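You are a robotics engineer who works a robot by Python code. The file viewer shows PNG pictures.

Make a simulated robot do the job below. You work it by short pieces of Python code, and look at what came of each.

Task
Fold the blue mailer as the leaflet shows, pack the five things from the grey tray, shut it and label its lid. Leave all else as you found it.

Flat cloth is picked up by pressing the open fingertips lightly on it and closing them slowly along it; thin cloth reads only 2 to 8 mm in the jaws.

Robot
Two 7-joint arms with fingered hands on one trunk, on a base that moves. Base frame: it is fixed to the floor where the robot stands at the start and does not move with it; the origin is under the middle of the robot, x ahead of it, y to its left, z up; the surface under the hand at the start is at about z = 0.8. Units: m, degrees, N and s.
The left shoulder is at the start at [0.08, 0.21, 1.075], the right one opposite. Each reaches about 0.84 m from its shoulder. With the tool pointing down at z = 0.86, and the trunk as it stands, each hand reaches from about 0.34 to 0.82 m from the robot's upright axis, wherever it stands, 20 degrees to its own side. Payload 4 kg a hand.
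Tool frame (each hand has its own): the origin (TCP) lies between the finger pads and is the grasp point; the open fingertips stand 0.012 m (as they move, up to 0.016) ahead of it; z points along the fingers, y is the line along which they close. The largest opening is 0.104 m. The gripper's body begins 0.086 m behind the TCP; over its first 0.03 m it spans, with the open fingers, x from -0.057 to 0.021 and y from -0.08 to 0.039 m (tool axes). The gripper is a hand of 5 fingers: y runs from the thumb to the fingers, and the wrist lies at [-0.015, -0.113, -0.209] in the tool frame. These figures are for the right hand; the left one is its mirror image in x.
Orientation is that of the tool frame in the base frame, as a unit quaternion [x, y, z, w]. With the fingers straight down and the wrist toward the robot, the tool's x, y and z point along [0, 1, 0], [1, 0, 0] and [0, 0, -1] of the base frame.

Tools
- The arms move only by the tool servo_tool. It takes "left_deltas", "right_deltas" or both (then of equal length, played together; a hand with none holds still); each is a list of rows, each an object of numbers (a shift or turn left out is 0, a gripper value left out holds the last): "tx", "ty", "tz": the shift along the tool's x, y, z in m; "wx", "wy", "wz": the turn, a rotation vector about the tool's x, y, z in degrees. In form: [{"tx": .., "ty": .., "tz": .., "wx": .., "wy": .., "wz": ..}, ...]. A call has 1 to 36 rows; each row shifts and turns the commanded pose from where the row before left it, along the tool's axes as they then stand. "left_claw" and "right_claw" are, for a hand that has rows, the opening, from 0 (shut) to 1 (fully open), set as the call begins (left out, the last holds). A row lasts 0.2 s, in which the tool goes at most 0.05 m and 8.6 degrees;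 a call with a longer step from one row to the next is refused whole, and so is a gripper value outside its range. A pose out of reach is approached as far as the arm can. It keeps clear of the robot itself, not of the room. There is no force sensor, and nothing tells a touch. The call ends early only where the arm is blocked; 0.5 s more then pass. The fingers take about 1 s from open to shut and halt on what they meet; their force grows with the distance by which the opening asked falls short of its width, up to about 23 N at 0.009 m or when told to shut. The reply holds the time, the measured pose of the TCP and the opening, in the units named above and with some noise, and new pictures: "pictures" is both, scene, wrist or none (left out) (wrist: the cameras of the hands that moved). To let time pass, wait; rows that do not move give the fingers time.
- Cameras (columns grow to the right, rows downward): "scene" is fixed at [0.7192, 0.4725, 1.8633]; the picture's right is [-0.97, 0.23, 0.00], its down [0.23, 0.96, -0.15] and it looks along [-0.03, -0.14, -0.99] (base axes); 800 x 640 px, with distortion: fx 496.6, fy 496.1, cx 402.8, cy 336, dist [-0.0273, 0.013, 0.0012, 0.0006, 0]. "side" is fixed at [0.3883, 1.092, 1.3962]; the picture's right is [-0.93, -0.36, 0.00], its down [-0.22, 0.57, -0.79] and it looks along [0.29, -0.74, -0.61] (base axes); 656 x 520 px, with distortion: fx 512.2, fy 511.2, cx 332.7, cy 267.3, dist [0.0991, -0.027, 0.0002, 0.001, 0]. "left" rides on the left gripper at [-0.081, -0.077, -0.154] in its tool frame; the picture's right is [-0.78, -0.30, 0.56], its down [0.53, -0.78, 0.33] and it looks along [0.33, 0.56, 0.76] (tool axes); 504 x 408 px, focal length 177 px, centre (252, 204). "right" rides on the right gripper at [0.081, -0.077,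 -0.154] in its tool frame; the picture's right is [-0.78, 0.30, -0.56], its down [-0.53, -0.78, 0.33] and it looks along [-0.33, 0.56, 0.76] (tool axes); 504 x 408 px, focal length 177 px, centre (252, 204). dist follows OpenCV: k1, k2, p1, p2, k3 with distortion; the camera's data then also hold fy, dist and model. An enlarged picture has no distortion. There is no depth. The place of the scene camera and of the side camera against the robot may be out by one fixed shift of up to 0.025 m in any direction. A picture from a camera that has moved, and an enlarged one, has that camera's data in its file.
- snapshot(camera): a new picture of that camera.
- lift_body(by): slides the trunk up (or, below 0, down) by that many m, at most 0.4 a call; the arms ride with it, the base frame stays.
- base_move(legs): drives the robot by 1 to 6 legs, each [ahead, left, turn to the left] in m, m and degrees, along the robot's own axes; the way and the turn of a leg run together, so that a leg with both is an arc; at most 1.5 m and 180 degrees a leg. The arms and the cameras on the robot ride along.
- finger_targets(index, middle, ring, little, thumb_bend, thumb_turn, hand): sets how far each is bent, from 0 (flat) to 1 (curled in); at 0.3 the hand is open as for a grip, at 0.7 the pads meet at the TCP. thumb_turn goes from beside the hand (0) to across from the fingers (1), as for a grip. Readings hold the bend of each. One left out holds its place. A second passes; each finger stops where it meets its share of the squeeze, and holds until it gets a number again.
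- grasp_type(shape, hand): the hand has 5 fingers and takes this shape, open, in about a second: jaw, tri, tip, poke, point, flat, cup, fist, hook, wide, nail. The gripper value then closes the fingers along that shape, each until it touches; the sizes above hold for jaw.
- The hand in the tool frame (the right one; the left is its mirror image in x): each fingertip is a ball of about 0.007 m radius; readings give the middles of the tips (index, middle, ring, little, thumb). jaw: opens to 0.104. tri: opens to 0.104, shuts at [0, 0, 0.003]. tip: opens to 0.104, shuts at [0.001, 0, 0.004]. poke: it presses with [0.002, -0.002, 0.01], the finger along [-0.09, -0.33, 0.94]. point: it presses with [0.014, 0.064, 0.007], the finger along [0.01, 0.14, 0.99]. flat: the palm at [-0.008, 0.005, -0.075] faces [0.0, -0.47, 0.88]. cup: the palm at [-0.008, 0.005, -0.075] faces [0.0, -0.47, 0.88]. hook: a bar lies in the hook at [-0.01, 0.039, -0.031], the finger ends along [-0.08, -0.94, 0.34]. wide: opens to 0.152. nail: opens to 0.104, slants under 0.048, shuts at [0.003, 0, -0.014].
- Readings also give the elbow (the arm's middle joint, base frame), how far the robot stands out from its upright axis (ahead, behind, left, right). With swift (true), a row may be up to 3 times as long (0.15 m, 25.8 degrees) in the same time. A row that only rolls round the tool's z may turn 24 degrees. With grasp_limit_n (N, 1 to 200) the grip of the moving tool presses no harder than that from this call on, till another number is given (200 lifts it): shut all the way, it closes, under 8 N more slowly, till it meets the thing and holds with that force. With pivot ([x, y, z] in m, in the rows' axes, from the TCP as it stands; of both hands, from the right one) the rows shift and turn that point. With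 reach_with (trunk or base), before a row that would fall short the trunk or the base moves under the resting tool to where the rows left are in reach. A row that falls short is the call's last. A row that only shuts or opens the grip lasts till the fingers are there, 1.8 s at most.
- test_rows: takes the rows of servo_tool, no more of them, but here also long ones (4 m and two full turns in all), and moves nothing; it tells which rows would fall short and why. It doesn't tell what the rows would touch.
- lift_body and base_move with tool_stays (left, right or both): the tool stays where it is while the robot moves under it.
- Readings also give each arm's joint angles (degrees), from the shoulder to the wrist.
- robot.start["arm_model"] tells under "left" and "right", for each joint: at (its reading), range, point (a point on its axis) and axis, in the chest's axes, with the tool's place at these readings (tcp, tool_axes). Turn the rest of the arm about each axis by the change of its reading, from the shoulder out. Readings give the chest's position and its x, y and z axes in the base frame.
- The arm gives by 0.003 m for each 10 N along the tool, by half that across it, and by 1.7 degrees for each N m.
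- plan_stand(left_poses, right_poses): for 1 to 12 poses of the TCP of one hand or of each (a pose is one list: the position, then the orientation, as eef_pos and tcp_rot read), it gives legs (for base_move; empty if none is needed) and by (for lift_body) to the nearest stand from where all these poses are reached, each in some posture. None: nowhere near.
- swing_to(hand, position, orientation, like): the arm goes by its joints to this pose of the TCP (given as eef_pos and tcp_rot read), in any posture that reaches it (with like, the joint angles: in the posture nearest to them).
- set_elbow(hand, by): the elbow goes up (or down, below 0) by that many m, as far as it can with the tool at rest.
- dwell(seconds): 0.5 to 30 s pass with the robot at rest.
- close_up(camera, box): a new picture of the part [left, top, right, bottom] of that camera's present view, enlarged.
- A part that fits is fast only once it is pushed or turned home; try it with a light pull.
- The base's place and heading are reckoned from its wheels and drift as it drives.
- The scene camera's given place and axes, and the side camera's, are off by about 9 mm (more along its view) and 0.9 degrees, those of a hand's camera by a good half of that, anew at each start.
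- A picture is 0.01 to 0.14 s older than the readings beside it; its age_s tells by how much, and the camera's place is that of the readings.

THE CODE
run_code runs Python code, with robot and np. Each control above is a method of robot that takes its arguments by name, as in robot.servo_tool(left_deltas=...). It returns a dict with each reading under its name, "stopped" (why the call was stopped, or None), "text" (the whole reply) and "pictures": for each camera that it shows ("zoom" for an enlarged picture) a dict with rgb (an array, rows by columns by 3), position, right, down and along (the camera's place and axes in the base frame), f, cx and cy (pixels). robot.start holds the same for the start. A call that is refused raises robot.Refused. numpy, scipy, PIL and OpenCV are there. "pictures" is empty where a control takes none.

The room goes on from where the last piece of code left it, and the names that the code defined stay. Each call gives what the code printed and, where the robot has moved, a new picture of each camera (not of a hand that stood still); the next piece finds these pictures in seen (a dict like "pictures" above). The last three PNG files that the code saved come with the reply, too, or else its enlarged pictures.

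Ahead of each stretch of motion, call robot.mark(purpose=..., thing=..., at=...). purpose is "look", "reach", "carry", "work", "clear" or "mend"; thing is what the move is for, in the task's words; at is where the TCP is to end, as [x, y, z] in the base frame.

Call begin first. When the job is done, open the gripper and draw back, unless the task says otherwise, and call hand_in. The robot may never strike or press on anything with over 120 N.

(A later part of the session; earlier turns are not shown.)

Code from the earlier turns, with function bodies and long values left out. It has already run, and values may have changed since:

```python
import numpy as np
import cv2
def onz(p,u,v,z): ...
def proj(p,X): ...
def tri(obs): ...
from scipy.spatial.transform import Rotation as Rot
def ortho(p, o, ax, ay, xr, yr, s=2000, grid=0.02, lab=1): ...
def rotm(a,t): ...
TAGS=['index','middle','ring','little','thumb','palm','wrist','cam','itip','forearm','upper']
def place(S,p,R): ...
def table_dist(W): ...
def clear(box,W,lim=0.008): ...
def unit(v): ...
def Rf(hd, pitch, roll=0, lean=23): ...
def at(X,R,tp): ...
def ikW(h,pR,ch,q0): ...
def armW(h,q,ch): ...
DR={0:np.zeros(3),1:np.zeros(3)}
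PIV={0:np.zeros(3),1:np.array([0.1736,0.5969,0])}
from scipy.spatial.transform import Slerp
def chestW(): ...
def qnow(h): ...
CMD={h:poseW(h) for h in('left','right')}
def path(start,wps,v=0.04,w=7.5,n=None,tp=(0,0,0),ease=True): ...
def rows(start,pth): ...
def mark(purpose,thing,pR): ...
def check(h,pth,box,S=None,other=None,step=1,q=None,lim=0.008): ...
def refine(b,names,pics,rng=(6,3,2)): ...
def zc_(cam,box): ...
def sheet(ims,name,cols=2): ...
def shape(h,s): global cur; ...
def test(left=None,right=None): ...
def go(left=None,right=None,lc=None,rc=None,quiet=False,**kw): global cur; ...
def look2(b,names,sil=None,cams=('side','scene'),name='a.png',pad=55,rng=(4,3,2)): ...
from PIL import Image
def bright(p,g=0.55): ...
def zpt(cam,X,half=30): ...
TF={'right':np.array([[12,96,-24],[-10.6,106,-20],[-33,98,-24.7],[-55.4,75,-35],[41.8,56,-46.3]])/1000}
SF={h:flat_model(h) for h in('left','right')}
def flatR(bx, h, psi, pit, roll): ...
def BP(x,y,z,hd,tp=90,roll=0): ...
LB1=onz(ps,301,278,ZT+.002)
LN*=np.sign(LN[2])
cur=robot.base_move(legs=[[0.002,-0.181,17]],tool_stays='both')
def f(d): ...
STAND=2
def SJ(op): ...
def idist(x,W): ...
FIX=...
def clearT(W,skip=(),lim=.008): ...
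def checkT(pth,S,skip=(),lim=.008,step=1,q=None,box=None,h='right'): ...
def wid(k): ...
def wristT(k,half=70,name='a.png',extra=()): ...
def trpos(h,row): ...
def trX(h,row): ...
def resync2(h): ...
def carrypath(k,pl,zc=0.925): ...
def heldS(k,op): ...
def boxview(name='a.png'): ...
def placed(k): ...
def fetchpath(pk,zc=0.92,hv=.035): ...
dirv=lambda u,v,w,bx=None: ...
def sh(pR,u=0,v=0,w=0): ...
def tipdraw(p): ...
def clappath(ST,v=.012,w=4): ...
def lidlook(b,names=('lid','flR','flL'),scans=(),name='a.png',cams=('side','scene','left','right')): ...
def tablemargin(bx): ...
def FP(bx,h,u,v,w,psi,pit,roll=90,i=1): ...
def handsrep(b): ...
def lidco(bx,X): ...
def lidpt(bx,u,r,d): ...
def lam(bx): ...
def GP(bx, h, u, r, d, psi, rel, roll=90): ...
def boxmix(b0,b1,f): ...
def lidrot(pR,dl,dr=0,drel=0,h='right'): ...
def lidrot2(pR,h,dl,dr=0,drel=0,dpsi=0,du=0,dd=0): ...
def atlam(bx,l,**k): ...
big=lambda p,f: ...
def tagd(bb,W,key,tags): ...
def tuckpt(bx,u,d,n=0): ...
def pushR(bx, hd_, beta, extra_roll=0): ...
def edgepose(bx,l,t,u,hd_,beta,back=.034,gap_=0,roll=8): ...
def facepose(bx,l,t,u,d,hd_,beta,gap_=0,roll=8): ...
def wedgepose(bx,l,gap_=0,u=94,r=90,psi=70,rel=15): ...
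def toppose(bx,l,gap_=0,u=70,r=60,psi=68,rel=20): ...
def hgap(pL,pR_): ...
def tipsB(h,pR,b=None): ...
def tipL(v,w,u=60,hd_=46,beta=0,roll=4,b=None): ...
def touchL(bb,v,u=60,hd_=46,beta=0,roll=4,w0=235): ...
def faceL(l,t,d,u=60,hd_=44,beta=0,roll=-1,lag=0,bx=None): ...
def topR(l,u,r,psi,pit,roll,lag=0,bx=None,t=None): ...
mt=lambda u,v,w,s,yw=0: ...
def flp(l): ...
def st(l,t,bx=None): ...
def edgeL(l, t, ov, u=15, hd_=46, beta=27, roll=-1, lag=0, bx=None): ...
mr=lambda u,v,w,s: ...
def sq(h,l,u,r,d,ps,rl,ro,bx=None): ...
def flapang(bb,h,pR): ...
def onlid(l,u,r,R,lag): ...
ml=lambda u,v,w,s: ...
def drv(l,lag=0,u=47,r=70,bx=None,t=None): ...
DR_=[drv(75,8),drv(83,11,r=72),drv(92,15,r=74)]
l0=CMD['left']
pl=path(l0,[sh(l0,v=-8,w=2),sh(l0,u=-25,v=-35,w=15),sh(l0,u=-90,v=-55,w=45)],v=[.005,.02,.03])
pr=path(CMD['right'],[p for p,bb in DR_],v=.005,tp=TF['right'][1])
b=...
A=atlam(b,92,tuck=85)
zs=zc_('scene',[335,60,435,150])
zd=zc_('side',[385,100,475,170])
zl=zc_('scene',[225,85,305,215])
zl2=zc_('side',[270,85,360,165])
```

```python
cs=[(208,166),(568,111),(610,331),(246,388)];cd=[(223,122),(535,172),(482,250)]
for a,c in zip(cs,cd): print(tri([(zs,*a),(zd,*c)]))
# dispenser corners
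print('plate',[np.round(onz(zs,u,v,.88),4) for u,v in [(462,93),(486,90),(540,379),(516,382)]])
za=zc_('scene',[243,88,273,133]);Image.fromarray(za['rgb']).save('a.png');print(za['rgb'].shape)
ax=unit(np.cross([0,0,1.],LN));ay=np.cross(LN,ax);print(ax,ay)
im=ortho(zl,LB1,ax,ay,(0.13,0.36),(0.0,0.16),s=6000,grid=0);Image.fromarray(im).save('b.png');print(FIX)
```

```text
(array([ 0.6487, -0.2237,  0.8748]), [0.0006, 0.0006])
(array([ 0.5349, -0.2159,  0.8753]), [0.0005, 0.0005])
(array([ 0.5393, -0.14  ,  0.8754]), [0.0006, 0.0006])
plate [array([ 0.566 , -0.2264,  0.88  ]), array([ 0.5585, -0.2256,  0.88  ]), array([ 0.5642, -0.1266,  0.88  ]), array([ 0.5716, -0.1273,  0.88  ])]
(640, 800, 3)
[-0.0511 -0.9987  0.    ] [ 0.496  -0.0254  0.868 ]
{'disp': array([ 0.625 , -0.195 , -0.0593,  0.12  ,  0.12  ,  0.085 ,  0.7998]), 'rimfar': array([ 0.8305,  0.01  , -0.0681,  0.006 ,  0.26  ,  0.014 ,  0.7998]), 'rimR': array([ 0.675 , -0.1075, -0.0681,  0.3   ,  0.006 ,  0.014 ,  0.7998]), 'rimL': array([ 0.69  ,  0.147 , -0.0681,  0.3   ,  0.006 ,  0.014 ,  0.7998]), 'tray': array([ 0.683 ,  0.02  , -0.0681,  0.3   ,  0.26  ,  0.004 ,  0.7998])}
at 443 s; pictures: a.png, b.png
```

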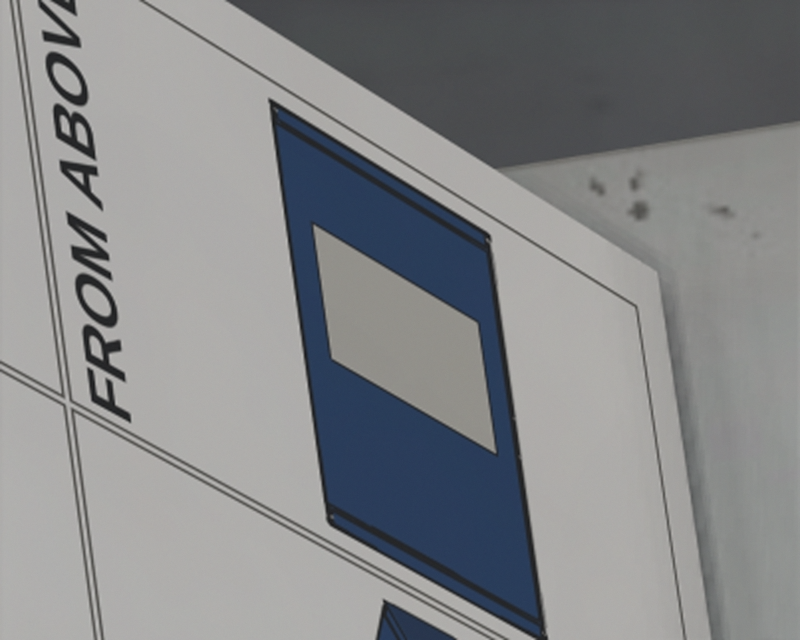

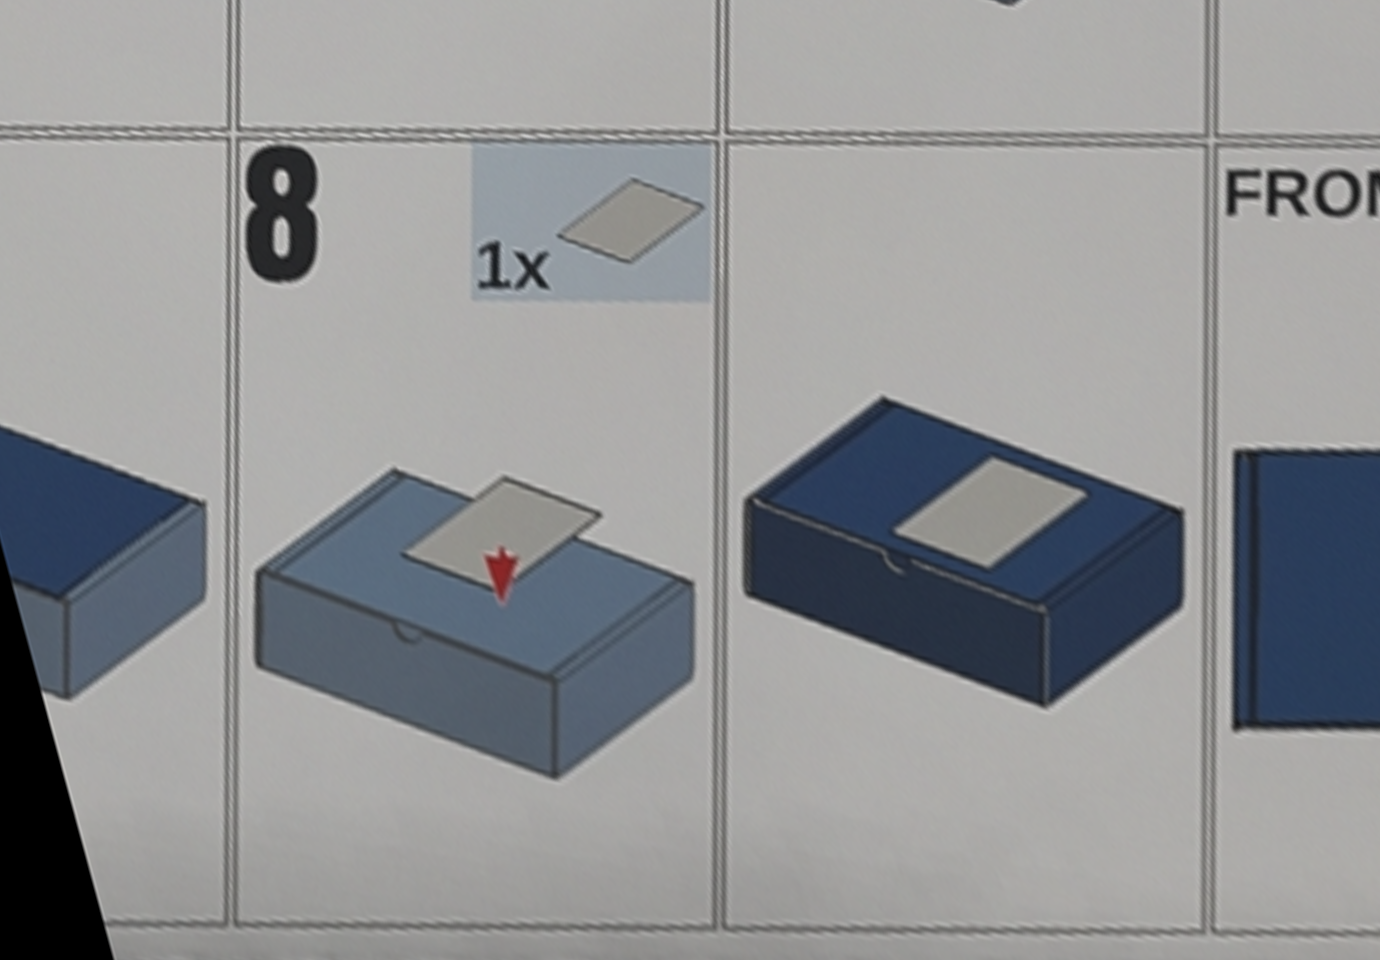

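```python
za=zc_('scene',[243,90,283,140])
im=ortho(za,LB1,ax,ay,(0.325,0.42),(0.025,0.09),s=12000,grid=0);Image.fromarray(im).save('a.png')
g=im.astype(float);blue=(g.sum(2)<330)&(g.sum(2)>20)
from scipy import ndimage as ndi
lab_,n_=ndi.label(blue);k=np.argmax(np.bincount(lab_.ravel())[1:])+1;m=lab_==k;f=ndi.binary_fill_holes(m);inner=f&~m
l2,_=ndi.label(inner);inner=l2==np.argmax(np.bincount(l2.ravel())[1:])+1
rb=cv2.minAreaRect(np.argwhere(f)[:,::-1].astype(np.float32));rl=cv2.minAreaRect(np.argwhere(inner)[:,::-1].astype(np.float32));print(rb,rl)
ys,xs=np.nonzero(f);cx,cy=xs.mean(),ys.mean();W_=np.median(f.sum(1)[f.any(1)]);H_=np.median(f.sum(0)[f.any(0)]);ys,xs=np.nonzero(inner);w_=np.median(inner.sum(1)[inner.any(1)]);h_=np.median(inner.sum(0)[inner.any(0)])
s=236/W_;print('scale',s,'box',W_*s,H_*s,'label',w_*s,h_*s,'centre u,v',(xs.mean()-cx)*s,-(ys.mean()-cy)*s)
```

```text
((565.30859375, 343.00335693359375), (884.284912109375, 566.0397338867188), 0.39880406856536865) ((639.6275634765625, 343.9359130859375), (277.7914733886719, 417.6724548339844), 0.2114226073026657)
scale 0.2675736961451247 box 236.0 150.3764172335601 label 74.11791383219955 111.578231292517 centre u,v 19.839571656381555 -0.4983103282800207
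at 443 s; pictures: a.png
```

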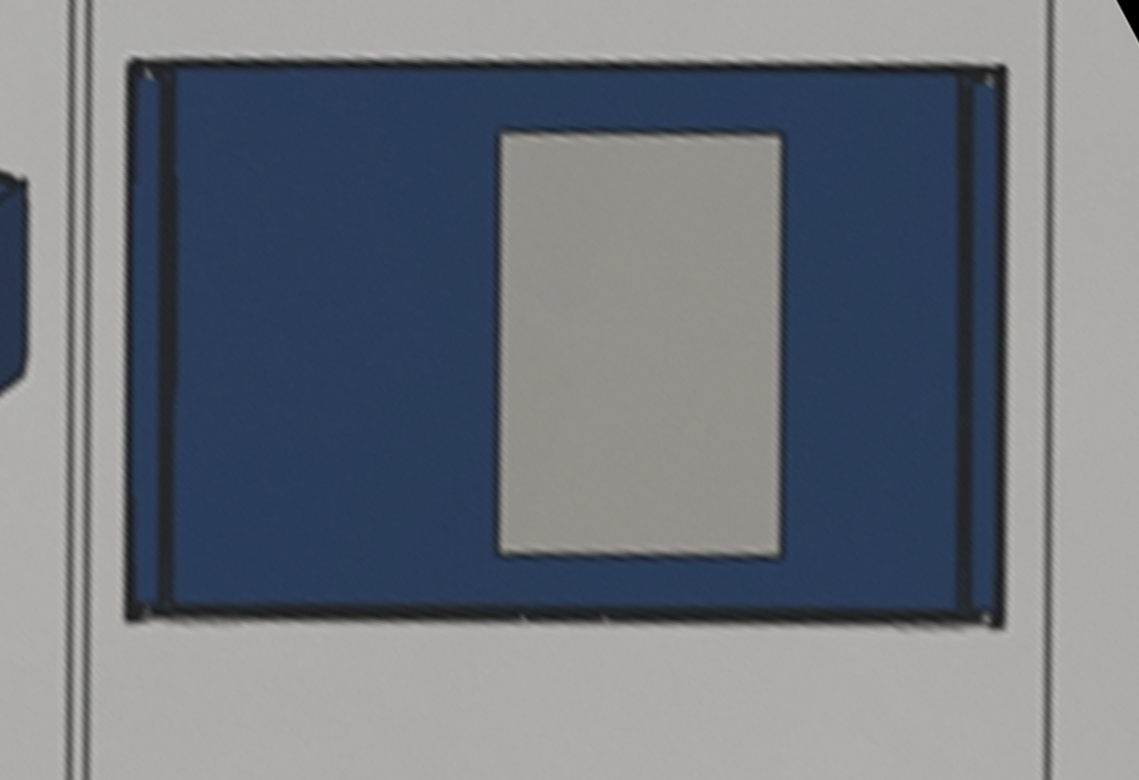

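```python
print(TAGS,PIV,DR,STAND);print(cur['chest position'],cur['trunk travel left (down, up)'],cur['stands out'],cur['robot x, y, heading'])
S0=SJ(0);print(np.round(S0[np.isin(S0[:,4],[4])][:,:4]*1000).astype(int).tolist());print(np.round(S0[np.isin(S0[:,4],[0,8])][:,:4]*1000).astype(int).tolist())
```

```text
['index', 'middle', 'ring', 'little', 'thumb', 'palm', 'wrist', 'cam', 'itip', 'forearm', 'upper'] {0: array([0., 0., 0.]), 1: array([0.1736, 0.5969, 0.    ]), 2: array([0.1688, 0.4163, 0.    ])} {0: array([0., 0., 0.]), 1: array([-0.0068, -0.0061,  0.001 ]), 2: array([-0.0084, -0.0034, -0.0042])} 2
[0.1652, 0.4169, 1.1748] [-0.549, 0.291] [0.656, 0.27, 0.303, 0.329] [0.1688, 0.4164, 6.5]
[[8, -30, -86, 17], [7, -29, -80, 16], [7, -27, -75, 16], [6, -26, -69, 16], [6, -24, -63, 15], [5, -23, -58, 14], [5, -22, -52, 14], [5, -22, -52, 11], [4, -20, -47, 11], [4, -19, -41, 11], [3, -17, -35, 10], [3, -16, -30, 10], [2, -15, -24, 10], [2, -13, -18, 10], [2, -13, -18, 9], [2, -13, -15, 9], [1, -12, -12, 9], [1, -11, -9, 9], [1, -10, -6, 8], [1, -10, -3, 8], [0, -9, 0, 8], [0, -8, 3, 8]]
[[12, 30, -80, 10], [12, 29, -75, 10], [11, 27, -70, 10], [11, 26, -66, 10], [11, 25, -61, 10], [10, 23, -56, 9], [10, 22, -51, 9], [10, 21, -46, 9], [9, 19, -41, 9], [9, 18, -37, 9], [9, 18, -37, 9], [9, 17, -32, 9], [8, 15, -27, 9], [8, 14, -22, 8], [8, 13, -17, 8], [7, 11, -12, 8], [7, 11, -12, 8], [7, 10, -8, 8], [7, 10, -5, 8], [6, 9, -2, 8], [6, 8, 1, 7], [6, 7, 4, 7]]
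at 443 s; pictures: none, as the robot has not moved
```

```python
LE=np.array([0.5371,-0.178,0.8752]);LH=-3.6;ldir=np.array([np.cos(np.radians(LH)),np.sin(np.radians(LH)),0])
RNG=np.array(robot.start['arm_model']['right']['range'],float)
def chAt(x,y,hd,z):
    R=rotm(np.array([0,0,1.]),np.radians(hd));return np.array([x,y,z])+R@np.array([-.0036,0,0]),R
def pickP(g=0,pit=4,roll=0): 
    R=Rf(LH+g,pit-23,roll);return at(LE+ldir*.011,R,[0,0,.004])
def labelT(bx,tilt,u=20,v=1,dz=0,w=73.5):
    # label frame: origin middle of near edge, x along the label, z its normal; far edge on the lid
    X=dirv(0,1000*np.cos(np.radians(tilt)),-1000*np.sin(np.radians(tilt)),bx);Y=dirv(-1000,0,0,bx);R=np.c_[X,Y,np.cross(X,Y)]
    return bx.W(u,v+57,w+dz)-X*.114,R
L0=(LE,np.c_[ldir,np.cross([0,0,1.],ldir),[0,0,1.]])
def carry(pk,Lf,Lt): 
    Q=Lt[1]@Lf[1].T;return Lt[0]+Q@(pk[0]-Lf[0]),Q@pk[1]
rs=np.random.RandomState(1);seeds=[np.radians(x) for x in ([0,20,0,90,0,0,0],[-30,20,20,90,40,-30,0],[20,30,-20,80,50,-70,-40],[-20,10,20,90,-60,40,-60],[-40,20,0,70,90,-60,-90],[0,20,0,80,-90,-40,90],[0,20,0,80,90,40,60],[-20,20,0,80,-40,-40,130],[-20,20,0,80,40,-40,-130])]
def best(h,pR,ch):
    o=[]
    for s_ in seeds:
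        q,e=ikW(h,pR,ch,s_)
        if e<.001:
            d=np.degrees(q);m=np.minimum(d-RNG[:,0],RNG[:,1]-d).min();W=armW(h,q,ch);o.append((min(m,25)+min(0,d[1])*.7+min(0,table_dist(W).min()*1000-15),np.round(d).astype(int).tolist()))
    return max(o) if o else None
for (x,y,hd) in [(0.1604,0.413,6.3),(0.16,0.413,-25),(0.12,0.25,0),(0.10,0.15,0)]:
  for z in (1.175,1.05):
    for g,ro in [(0,0),(-25,0),(0,180)]:
        pk=pickP(g,4,ro);pl_=carry(pk,L0,labelT(A,17));ch=chAt(x,y,hd,z)
        print((x,y,hd,z),g,ro,'pick',best('right',pk,ch),'place',best('right',pl_,ch))
```

```text
(0.1604, 0.413, 6.3, 1.175) 0 0 pick (np.float64(16.48190916802062), [77, 29, 22, 34, 111, -99, -118]) place (25.0, [-3, 9, -37, 78, 67, 43, -65])
(0.1604, 0.413, 6.3, 1.175) -25 0 pick (25.0, [68, 9, 15, 58, 137, -72, -135]) place (25.0, [-26, 24, -30, 61, -98, -77, 96])
(0.1604, 0.413, 6.3, 1.175) 0 180 pick (np.float64(24.003974744012496), [57, 23, 51, 56, 76, -91, 72]) place (25.0, [17, 36, -89, 82, -44, -67, -89])
(0.1604, 0.413, 6.3, 1.05) 0 0 pick (25.0, [72, 24, 22, 66, 115, -84, -96]) place (25.0, [-20, 13, -17, 97, -86, -36, 78])
(0.1604, 0.413, 6.3, 1.05) -25 0 pick (25.0, [67, 6, 14, 86, 130, -53, -116]) place (25.0, [-28, 27, -24, 80, -93, -70, 73])
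(0.1604, 0.413, 6.3, 1.05) 0 180 pick (25.0, [55, 22, 44, 80, 80, -88, 96]) place (25.0, [16, 56, -90, 98, -21, -82, -97])
(0.16, 0.413, -25, 1.175) 0 0 pick (np.float64(24.67990211135303), [30, 34, 27, 27, 113, -89, -129]) place (25.0, [-39, 33, -36, 50, -108, -45, 126])
(0.16, 0.413, -25, 1.175) -25 0 pick (25.0, [43, 17, -24, 50, -12, 60, 21]) place (np.float64(22.06688319510316), [-61, 47, -23, 24, -100, -71, 112])
(0.16, 0.413, -25, 1.175) 0 180 pick (25.0, [50, 22, -21, 51, -64, 58, -115]) place (25.0, [-39, 37, -43, 55, -54, -42, -95])
(0.16, 0.413, -25, 1.05) 0 0 pick (25.0, [73, 41, -72, 61, 2, 56, 45]) place (25.0, [-38, 35, -31, 71, -84, -36, 92])
(0.16, 0.413, -25, 1.05) -25 0 pick (25.0, [58, 15, -38, 78, -15, 36, 29]) place (25.0, [-53, 47, -31, 51, -85, -67, 86])
(0.16, 0.413, -25, 1.05) 0 180 pick (25.0, [81, 36, -72, 76, 134, -35, 82]) place (25.0, [-30, 49, -57, 71, -28, -57, -111])
(0.12, 0.25, 0, 1.175) 0 0 pick (np.float64(23.803028437928795), [61, -2, -2, 69, -45, 77, 51]) place (np.float64(24.129973971268488), [-44, 47, -29, 26, -101, -61, 124])
(0.12, 0.25, 0, 1.175) -25 0 pick (np.float64(15.955326575682568), [18, -13, 15, 77, -2, 58, 6]) place None
(0.12, 0.25, 0, 1.175) 0 180 pick (np.float64(16.75053806643934), [19, -12, 30, 83, 117, -51, 63]) place (25.0, [-38, 59, -78, 28, -24, -59, -72])
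(0.12, 0.25, 0, 1.05) 0 0 pick (np.float64(21.682308983298434), [55, -5, 3, 96, 128, -61, -110]) place (25.0, [-39, 46, -25, 52, -88, -53, 96])
(0.12, 0.25, 0, 1.05) -25 0 pick (np.float64(13.2513547843862), [24, -17, 11, 104, -6, 36, 11]) place (np.float64(4.250363401831924), [-57, 69, 1, 6, -113, -78, 102])
(0.12, 0.25, 0, 1.05) 0 180 pick (np.float64(17.491017923248293), [35, -11, 19, 108, 94, -49, 95]) place (25.0, [-28, 70, -82, 49, -10, -70, -87])
(0.1, 0.15, 0, 1.175) 0 0 pick (np.float64(15.799493028836386), [29, -13, 6, 78, -28, 66, 32]) place None
(0.1, 0.15, 0, 1.175) -25 0 pick (np.float64(13.563892579870549), [8, -16, 0, 80, 19, 63, -21]) place None
(0.1, 0.15, 0, 1.175) 0 180 pick (np.float64(10.507552465022078), [20, -21, 7, 90, -43, 34, -137]) place None
(0.1, 0.15, 0, 1.05) 0 0 pick (np.float64(12.908781690380113), [33, -17, 3, 105, -38, 47, 48]) place None
(0.1, 0.15, 0, 1.05) -25 0 pick (np.float64(10.221357750492105), [6, -21, 2, 107, 28, 42, -33]) place None
(0.1, 0.15, 0, 1.05) 0 180 pick (np.float64(7.633448640817971), [1, -25, 21, 116, -71, 16, -99]) place None
at 443 s; pictures: none, as the robot has not moved
```

```python
r0=CMD['right'];upR=sh(r0,u=10,v=-8,w=42)
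pr=path(r0,[sh(r0,w=20),upR],v=[.007,.012])
mark('clear','lid of the blue mailer',upR);go(right=pr)
robot.dwell(seconds=1.5)
b=look2(atlam(A,90),['x','y','hd','lid'],sil=['x','y','hd']);print(b.x,b.y,b.hd,lam(b));handsrep(b)
z=zpt('side',b.W(-100,-70,70),45);z4=zpt('left',b.W(0,-70,70),80);sheet([bright(x,.6) for x in (z,z4)],'b.png')
```

```text
right tcp [0.7229 0.3433 0.8689] off mm [-0.9  1.2 -1.6] deg 0.3 open 0.0 q [ 23  35 -26  84  49 -83 -46] elbow [0.41 0.16 0.92]
x 0.7770 y 0.4847 hd 6.16 F=86.9 B=89.0 lid=93.9 tuck=85.0 eFR=90.0 eBR=90.0 flR=88.0 oR=90.0 sR=90.0 iR=90.0 eFL=90.0 eBL=90.0 flL=88.0 oL=90.0 sL=90.0 iL=90.0 | n [495, 458] unsure: []
0.776984945348413 0.48467690809509245 6.157309303883022 92.87029587220243
left [[-31, -156, 133], [-39, -134, 134], [-64, -125, 134], [-98, -128, 135], [-42, -208, 135]] defl [0.1, 0.4, 0.9, -1.6, -1.1] 
right [[53, -29, 103], [55, -4, 104], [74, 10, 107], [106, 15, 116], [70, -76, 121]] defl [2.6, 0.1, 0.4, -1.0, -0.5]
at 447 s; pictures: scene, right, side, a.png, b.png
```

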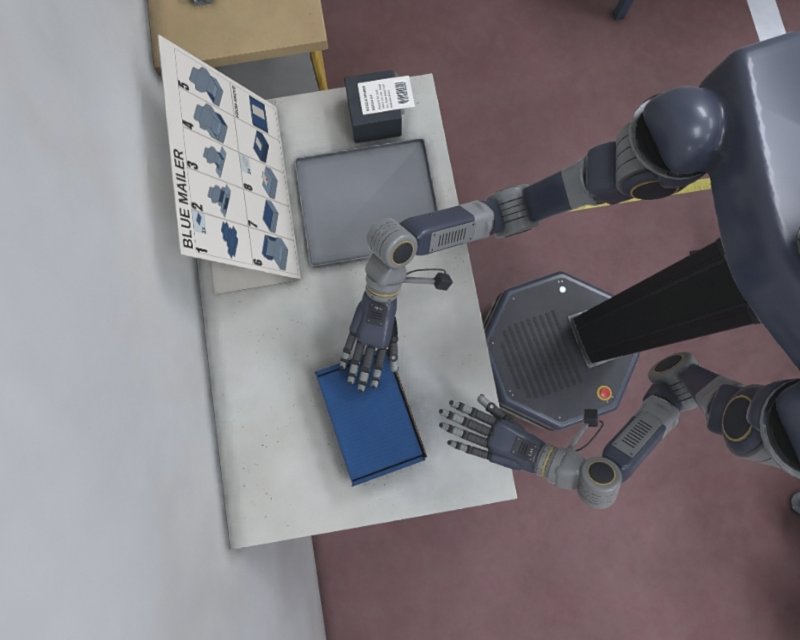

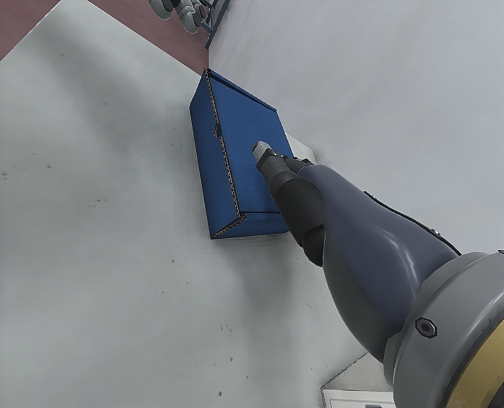

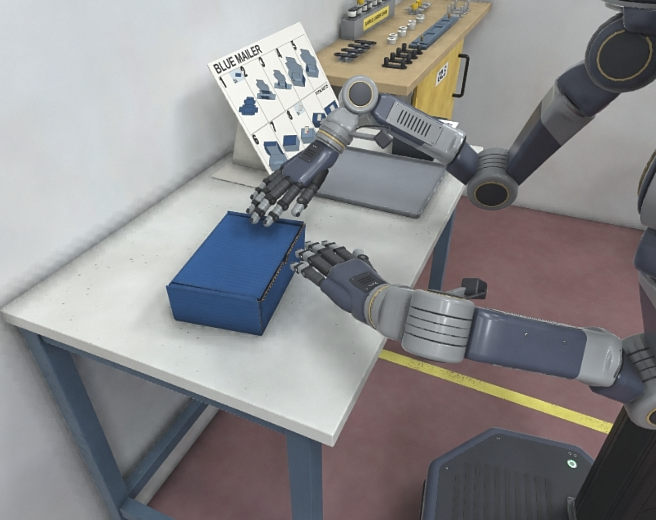

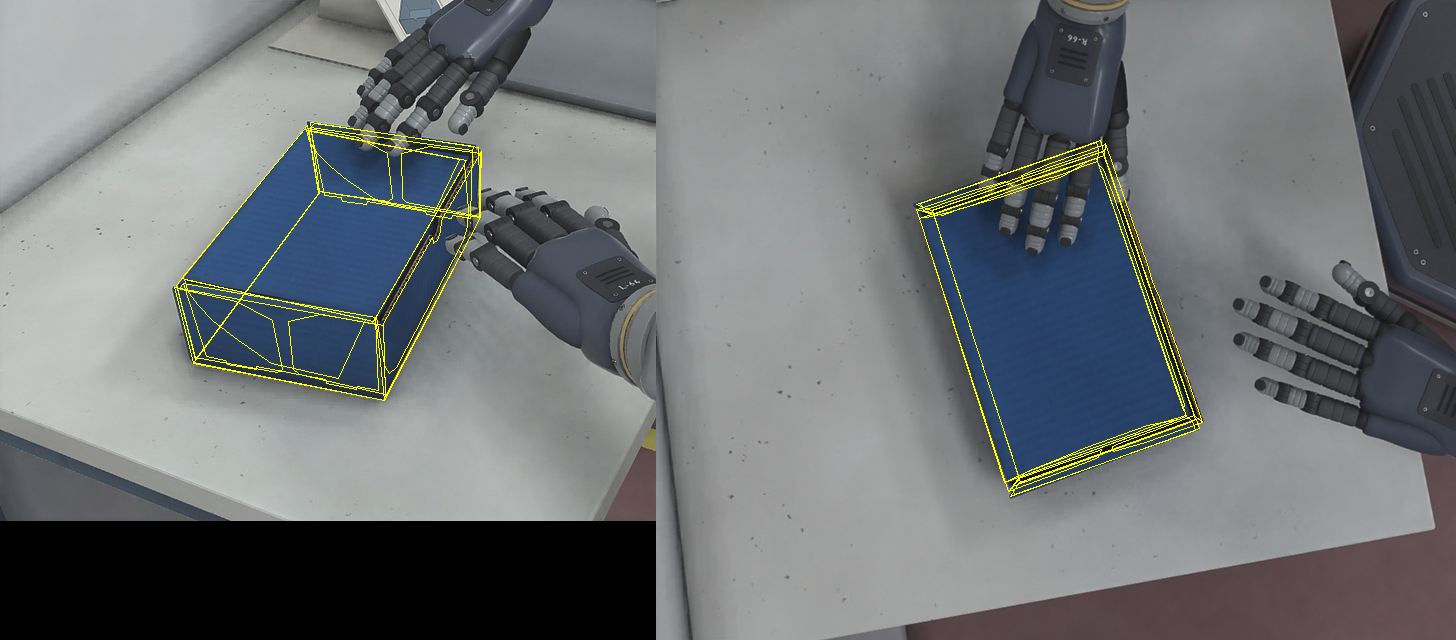

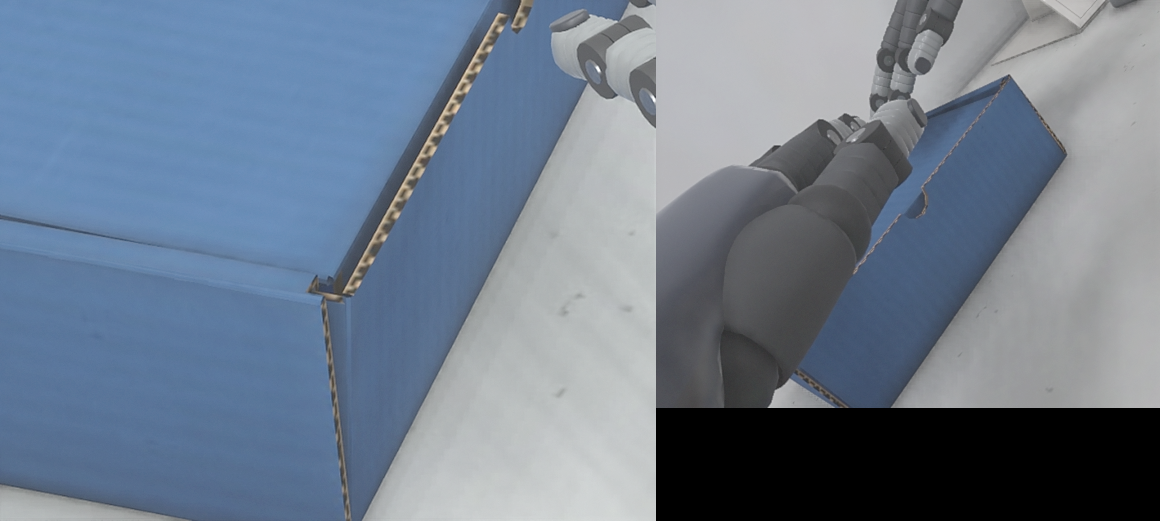

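```python
A=atlam(b,92.3)
r0=CMD['right'];ch=chestW()
def back(pR,d,up_=0): return (pR[0]-pR[1][:,2]*d+np.array([0,0,up_]),pR[1])
def follow(h,pth,q,step=3):
    o=[]
    for i,pR in enumerate(pth):
        q,e=ikW(h,pR,ch,q)
        if i%step==0 or i==len(pth)-1:o.append((np.round(np.degrees(q)).astype(int).tolist(),round(e,3)))
    return q,o
for g in (-12,-25):
    pk=pickP(g,8);pre=back(pk,.06,.0);pl_=carry(pk,L0,labelT(A,12))
    mid=(np.array([.60,.10,.97]),Slerp([0,1],Rot.from_matrix([r0[1],pre[1]]))(.55).as_matrix())
    p1=path(r0,[mid,back(pk,.075,.035),pk],v=.045)
    midb=(np.array([.58,.15,.98]),Slerp([0,1],Rot.from_matrix([pk[1],pl_[1]]))(.5).as_matrix())
    p2=path(pk,[back(pk,.05,.04),midb,(pl_[0]+[0,0,.05],pl_[1]),pl_],v=.045)
    print('g',g,len(p1),len(p2));q,o=follow('right',p1,qnow('right'));print(o);q,o=follow('right',p2,q);print(o)
    test(right=p1);print('--');test(right=p1+p2)
    print(clear(None,place(SJ(.2),*pk),.03),clearT(place(SJ(.2),*pk),(),.02))
```

```text
g -12 19 23
[([26, 32, -26, 89, 48, -83, -46], np.float64(0.0)), ([42, 16, -20, 112, 51, -82, -52], np.float64(0.0)), ([56, 2, -7, 121, 68, -79, -68], np.float64(0.0)), ([66, -5, 8, 114, 90, -80, -84], np.float64(0.0)), ([72, 3, 22, 93, 105, -87, -94], np.float64(0.0)), ([72, 10, 30, 72, 114, -87, -104], np.float64(0.0)), ([65, 17, 32, 54, 115, -84, -118], np.float64(0.0))]
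[([65, 16, 33, 59, 114, -84, -114], np.float64(0.0)), ([60, 6, 35, 79, 117, -80, -103], np.float64(0.0)), ([52, -15, 25, 101, 128, -63, -110], np.float64(0.0)), ([58, -34, -1, 116, 130, -51, -126], np.float64(0.0)), ([67, -47, -27, 118, 123, -47, -143], np.float64(0.0)), ([80, -59, -50, 105, 118, -45, -166], np.float64(0.0)), ([92, -65, -58, 90, 107, -48, -171], np.float64(0.022)), ([99, -65, -54, 80, 102, -53, -171], np.float64(0.031)), ([102, -65, -50, 77, 100, -58, -171], np.float64(0.032))]
every row is in reach
--
right hand would fall short: row 19, 20, 21 (row 19: joint 2, 7 at its end (1 is at the shoulder); short by 0.047 m and 1.0 degrees; another posture of the arm reaches the last pose; with reach_with the robot looks for a place from which the rows are in reach)
 itip-disp:8.6 middle-disp:11.6 thumb-disp:12.9 ring-disp:18.8
g -25 18 23
[([26, 32, -26, 89, 48, -83, -46], np.float64(0.0)), ([41, 15, -21, 115, 47, -80, -50], np.float64(0.0)), ([54, -3, -8, 125, 61, -72, -67], np.float64(0.0)), ([65, -13, 6, 119, 89, -68, -89], np.float64(0.0)), ([71, -9, 18, 100, 112, -71, -104], np.float64(0.0)), ([70, -1, 21, 78, 129, -68, -120], np.float64(0.0)), ([64, 7, 20, 64, 132, -67, -131], np.float64(0.0))]
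[([63, 5, 22, 69, 131, -67, -127], np.float64(0.0)), ([61, -8, 21, 90, 132, -60, -120], np.float64(0.0)), ([64, -26, 5, 108, 136, -50, -129], np.float64(0.0)), ([75, -45, -18, 117, 131, -49, -144], np.float64(0.0)), ([82, -61, -35, 114, 124, -53, -162], np.float64(0.0)), ([87, -65, -48, 102, 116, -53, -171], np.float64(0.036)), ([93, -65, -58, 91, 108, -47, -171], np.float64(0.073)), ([98, -65, -54, 83, 104, -52, -171], np.float64(0.081)), ([101, -65, -50, 79, 102, -57, -171], np.float64(0.082))]
every row is in reach
--
right hand would fall short: row 17, 18, 19, 20, 21 (row 17: joint 2, 7 at its end (1 is at the shoulder); short by 0.03 m and 0.0 degrees; another posture of the arm reaches the last pose; with reach_with the robot looks for a place from which the rows are in reach)
cam-table:25.3 itip-disp:7.6 thumb-disp:12.7 middle-disp:14.0
at 447 s; pictures: scene, side
```

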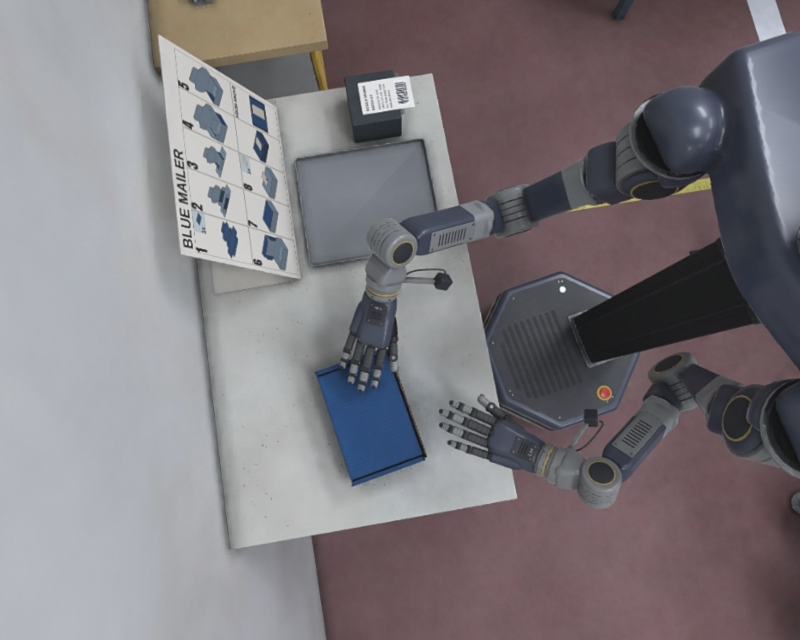

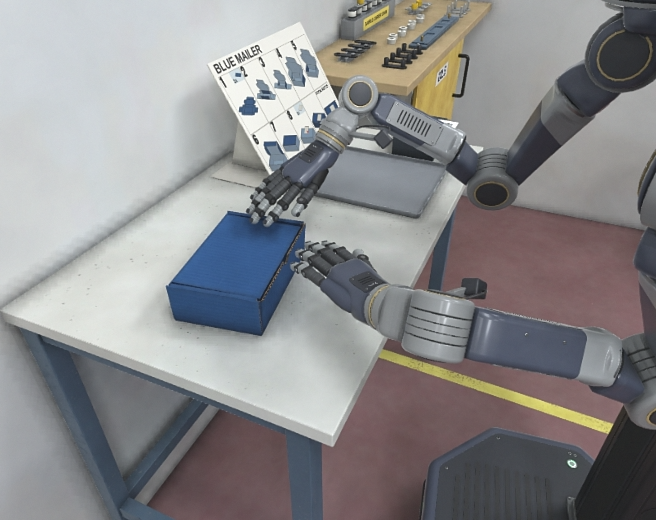

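```python
def tst(right):
    pth=list(right);k=int(np.ceil(len(pth)/36));t=robot.test_rows(right_deltas=rows(CMD['right'],pth[::-1][::k][::-1]))['text'];return ' '.join(l for l in t.split('\n') if 'fingertips at' not in l)[:260]
for g in (-5,):
  pk=pickP(g,8);pl_=carry(pk,L0,labelT(A,12))
  mid=(np.array([.62,.10,.98]),Slerp([0,1],Rot.from_matrix([r0[1],pk[1]]))(.55).as_matrix())
  p1=path(r0,[mid,back(pk,.075,.035),pk],v=.045);q1,o=follow('right',p1,qnow('right'),6);print(o[-1],tst(p1))
  for via in [BP(.66,.12,1.0,5,20),BP(.66,.15,1.02,5,45),BP(.68,.2,1.04,10,60),BP(.66,.2,1.10,10,45),BP(.66,.2,1.0,30,45)]:
    p2=path(pk,[back(pk,.03,.05),via,(pl_[0]+[0,0,.06],pl_[1]),pl_],v=.045)
    q,o=follow('right',p2,q1,4);print(np.round(via[0],2),len(p2),[x[0] for x in o],max(x[1] for x in o));print('   ',tst(p1+p2))
```

```text
([70, 23, 31, 46, 108, -92, -115], np.float64(0.0)) every row is in reach
[0.66 0.12 1.  ] 23 [[69, 22, 32, 52, 108, -91, -111], [61, 12, 32, 80, 109, -83, -94], [42, -7, 19, 106, 110, -55, -93], [30, -15, -5, 116, 108, -24, -104], [78, -37, -70, 103, 120, -20, -155], [94, -65, -60, 85, 105, -47, -171], [102, -65, -50, 75, 98, -60, -171]] 0.021
    every row is in reach
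[0.66 0.15 1.02] 23 [[69, 22, 32, 52, 108, -91, -111], [63, 12, 31, 86, 101, -82, -87], [47, -1, 19, 119, 79, -62, -62], [26, -3, -2, 131, 31, -48, -25], [12, 1, -37, 112, -61, -32, 54], [0, 13, -47, 84, -99, -51, 98], [1, 13, -49, 74, -107, -55, 111]] 0.0
    every row is in reach
[0.68 0.2  1.04] 23 [[69, 22, 32, 52, 108, -91, -111], [65, 14, 30, 87, 98, -83, -84], [50, 7, 18, 120, 71, -73, -53], [28, 21, -3, 128, 27, -83, -14], [0, 8, -20, 119, -29, -46, 24], [-14, 11, -28, 84, -104, -47, 99], [-13, 11, -31, 74, -112, -52, 112]] 0.0
    every row is in reach
[0.66 0.2  1.1 ] 23 [[69, 22, 32, 52, 108, -92, -111], [64, 14, 31, 88, 101, -83, -83], [50, 6, 21, 124, 79, -71, -52], [28, 19, -1, 136, 32, -76, -13], [-4, 7, -19, 121, -37, -40, 29], [-16, 11, -26, 85, -105, -47, 99], [-14, 10, -29, 74, -113, -52, 112]] 0.0
    every row is in reach
[0.66 0.2  1.  ] 23 [[69, 22, 32, 52, 108, -91, -111], [67, 17, 30, 77, 101, -91, -90], [54, 6, 21, 105, 92, -84, -73], [37, 7, 5, 118, 69, -74, -51], [19, -4, -28, 116, 3, -18, -7], [7, 15, -56, 84, -96, -54, 98], [7, 15, -59, 74, -103, -58, 110]] 0.0
    every row is in reach
at 447 s; pictures: scene, side
```

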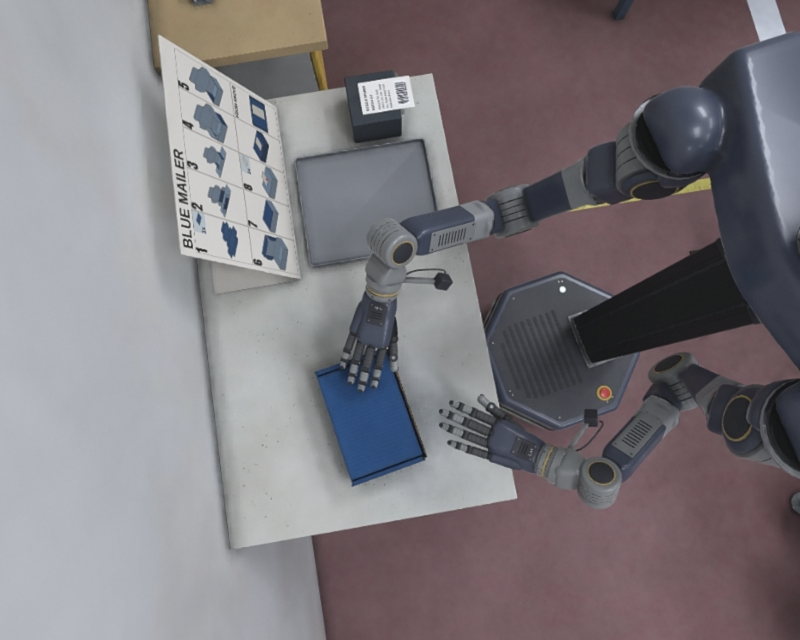

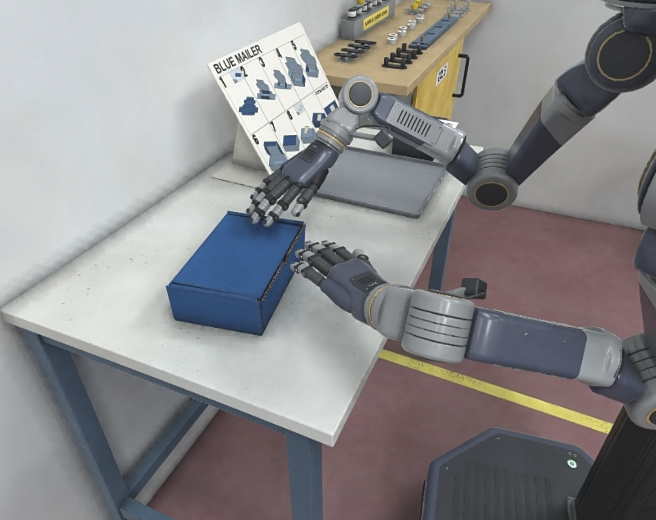

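```python
def topL(u,v,psi=80,pit=22,roll=0,lag=0,bx=None):
    bb=bx or A;p,R=at(bb.W(u,v,120),flatR(bb,'left',psi,pit,roll),TF['left'][1])
    for _ in range(16): p=p-np.array([0,0,1.])*bb.dist(place(SF['left'],p,R))['lid'].min()*.9
    return (p-np.array([0,0,lag/1000]),R)
pk=pickP(-5,8);pl_=carry(pk,L0,labelT(A,12))
for psi in (70,80):
    pL=topL(22,38,psi,22,-4);q,e=ikW('left',pL,ch,qnow('left'))
    a,c=place(SF['left'],*pL),place(SJ(0),*pl_);g_=(np.linalg.norm(a[:,None,:3]-c[None,:,:3],axis=2)-a[:,None,3]-c[None,:,3]).min()
    print(psi,np.round(np.degrees(q)),e,tipsB('left',pL),round(g_*1000),clear(A,a,.01))
wL=sh(topL(-70,30,72,22,-4),w=40);l0=CMD['left']
pL1=path(l0,[wL],v=.03,tp=TF['left'][1]);check('left',pL1,A,SF['left'],lim=.015,step=2)
hov=back(pk,.085,.03)
mid=(np.array([.63,.12,.985]),Slerp([0,1],Rot.from_matrix([r0[1],pk[1]]))(.55).as_matrix())
p1=path(r0,[(r0[0]+[-.02,-.04,.04],Slerp([0,1],Rot.from_matrix([r0[1],pk[1]]))(.12).as_matrix()),mid,hov],v=.045)
checkT(p1,SF['right'],lim=.025,step=2);print(len(p1),len(pL1));test(left=pL1,right=p1)
print(clear(None,place(SJ(1),*hov),.04),clearT(place(SJ(1),*hov),(),.04))
q=np.radians([-13,11,-31,74,-112,-52,112]);check('right',[pl_],A,SJ(0),q=q,lim=.03);
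```

```text
70 [ 22.  56. -51.  55.  74. -69. -60.] 0.00014883197850120534 [[19, 13, 81], [22, 38, 80], [7, 56, 85], [-23, 69, 94], [-11, -30, 97]] 12 middle-lid:-0.0 itip-lid:2.5 ring-lid:4.5
80 [ 16.  63. -49.  38.  82. -74. -77.] 0.00017322229782485636 [[15, 14, 81], [22, 38, 80], [10, 59, 85], [-17, 77, 94], [-22, -23, 97]] 25 middle-lid:-0.0 itip-lid:2.4 ring-lid:4.5
0 [ 56  -5 -43 115  49 -75 -58]   
2 [ 50  23 -48  99  60 -75 -51]   
4 [ 40  45 -47  77  71 -77 -57]   
6 [ 31  60 -46  55  78 -80 -68]   
0 [ 26  33 -26  89  49 -83 -46]   |  
2 [ 36  23 -22 105  50 -82 -48]   |  
4 [ 45  13 -16 115  57 -79 -55]   |  
6 [ 54   6  -7 118  70 -77 -65]   |  
8 [ 61   0   1 115  84 -77 -77]   |  
10 [ 66   0  10 107  96 -81 -85]   |  
12 [ 70   3  18  95 105 -85 -91]   |  
14 [ 74  10  25  78 110 -91 -96]   |  
16 [  78   17   31   62  109  -97 -101]   |  
17 7
every row is in reach
 
0 [ -12   11  -31   74 -112  -52  112]  thumb-F:9.3 wrist-table:9.8 thumb-lid:10.7 thumb-tuck:13.4 forearm-table:21.9 itip-lid:24.8 middle-lid:25.2
at 447 s; pictures: scene, side
```

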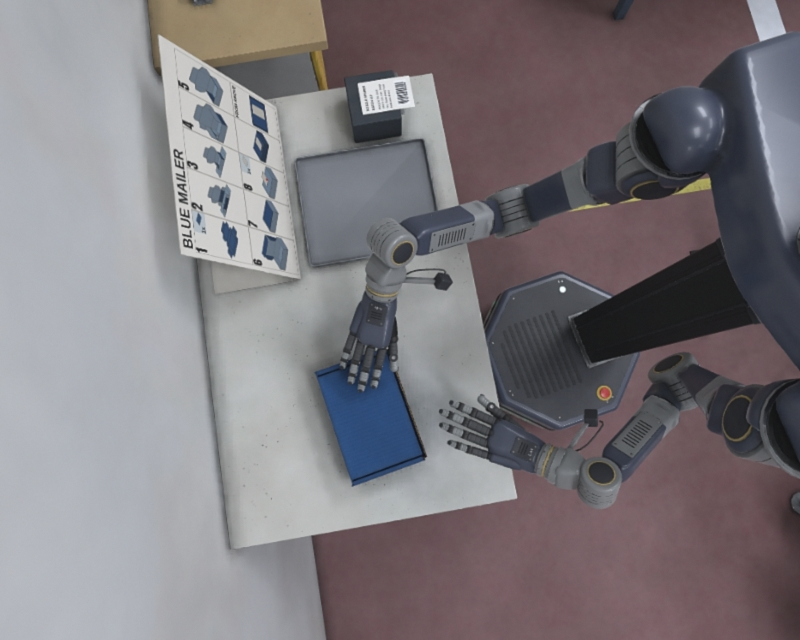

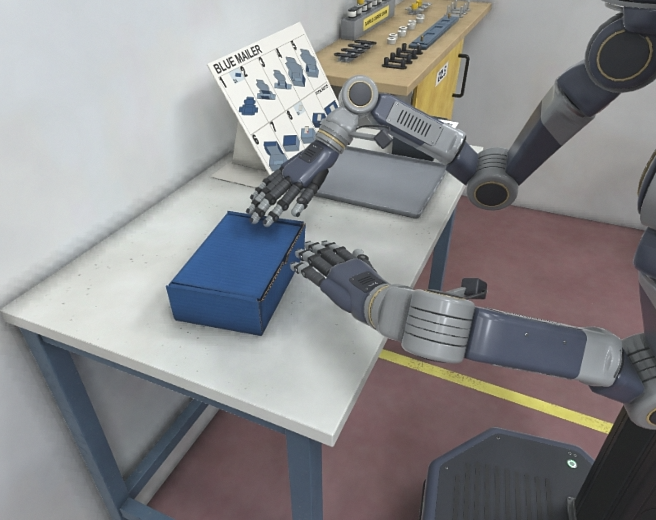

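```python
pk=pickP(-6,9);hov=back(pk,.08,.022)
mid=(np.array([.63,.12,.985]),Slerp([0,1],Rot.from_matrix([r0[1],pk[1]]))(.55).as_matrix())
p1=path(r0,[(r0[0]+[-.02,-.04,.04],Slerp([0,1],Rot.from_matrix([r0[1],pk[1]]))(.12).as_matrix()),mid,hov],v=.045)
wL=sh(topL(-75,30,72,22,-4),w=42);pL1=path(l0,[wL],n=12,tp=TF['left'][1])
print(clear(None,place(SJ(1),*hov),.04))
if test(left=[l0]*3+pL1,right=p1):
    mark('reach','label',pk);go(left=[l0]*3+pL1,right=p1)
    shape('right','tri');print(cur['right_fingertips'],cur['right_opening'],cur['right_bend'])
    zr=zpt('right',LE+ldir*.03,70);zs2=zc_('scene',[335,50,475,162]);zd2=zc_('side',[385,90,515,193])
    def lbl(p,Lf):
        im=np.array(bright(p,.8)['rgb']).copy();C_=[Lf[0]+Lf[1]@np.array(x) for x in([0,.038,0],[0,-.038,0],[.114,-.038,0],[.114,.038,0])]
        cv2.polylines(im,[np.round(proj(p,C_)*16).astype(np.int32)],True,(255,0,0),1,cv2.LINE_AA,4);q=dict(p);q['rgb']=im;return tipdraw(q)
    sheet([lbl(zs2,L0),lbl(zd2,L0),lbl(zr,L0)],'a.png')
```

```text
every row is in reach
left tcp [0.7518 0.6545 0.8897] off mm [ 0.8 -0.   0.1] deg 0.2 open 0.0 q [ 30  58 -42  55  74 -83 -68] elbow [0.42 0.79 1.  ]
right tcp [ 0.4657 -0.1625  0.9093] off mm [-0.6  2.4 -1. ] deg 0.3 open 0.0 q [  82   16   23   62  112  -94 -103] elbow [0.29 0.16 0.88]
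[[0.0087, 0.0605, 0.0021], [-0.0089, 0.0602, 0.0039], [-0.025, -0.0078, -0.0512], [-0.0387, -0.0081, -0.0551], [0.0091, -0.0515, 0.0041]] 0.0984 [0.29, 0.29, 0.92, 0.92, 0.33, 0.91]
at 451 s; pictures: scene, right, left, side, a.png
```

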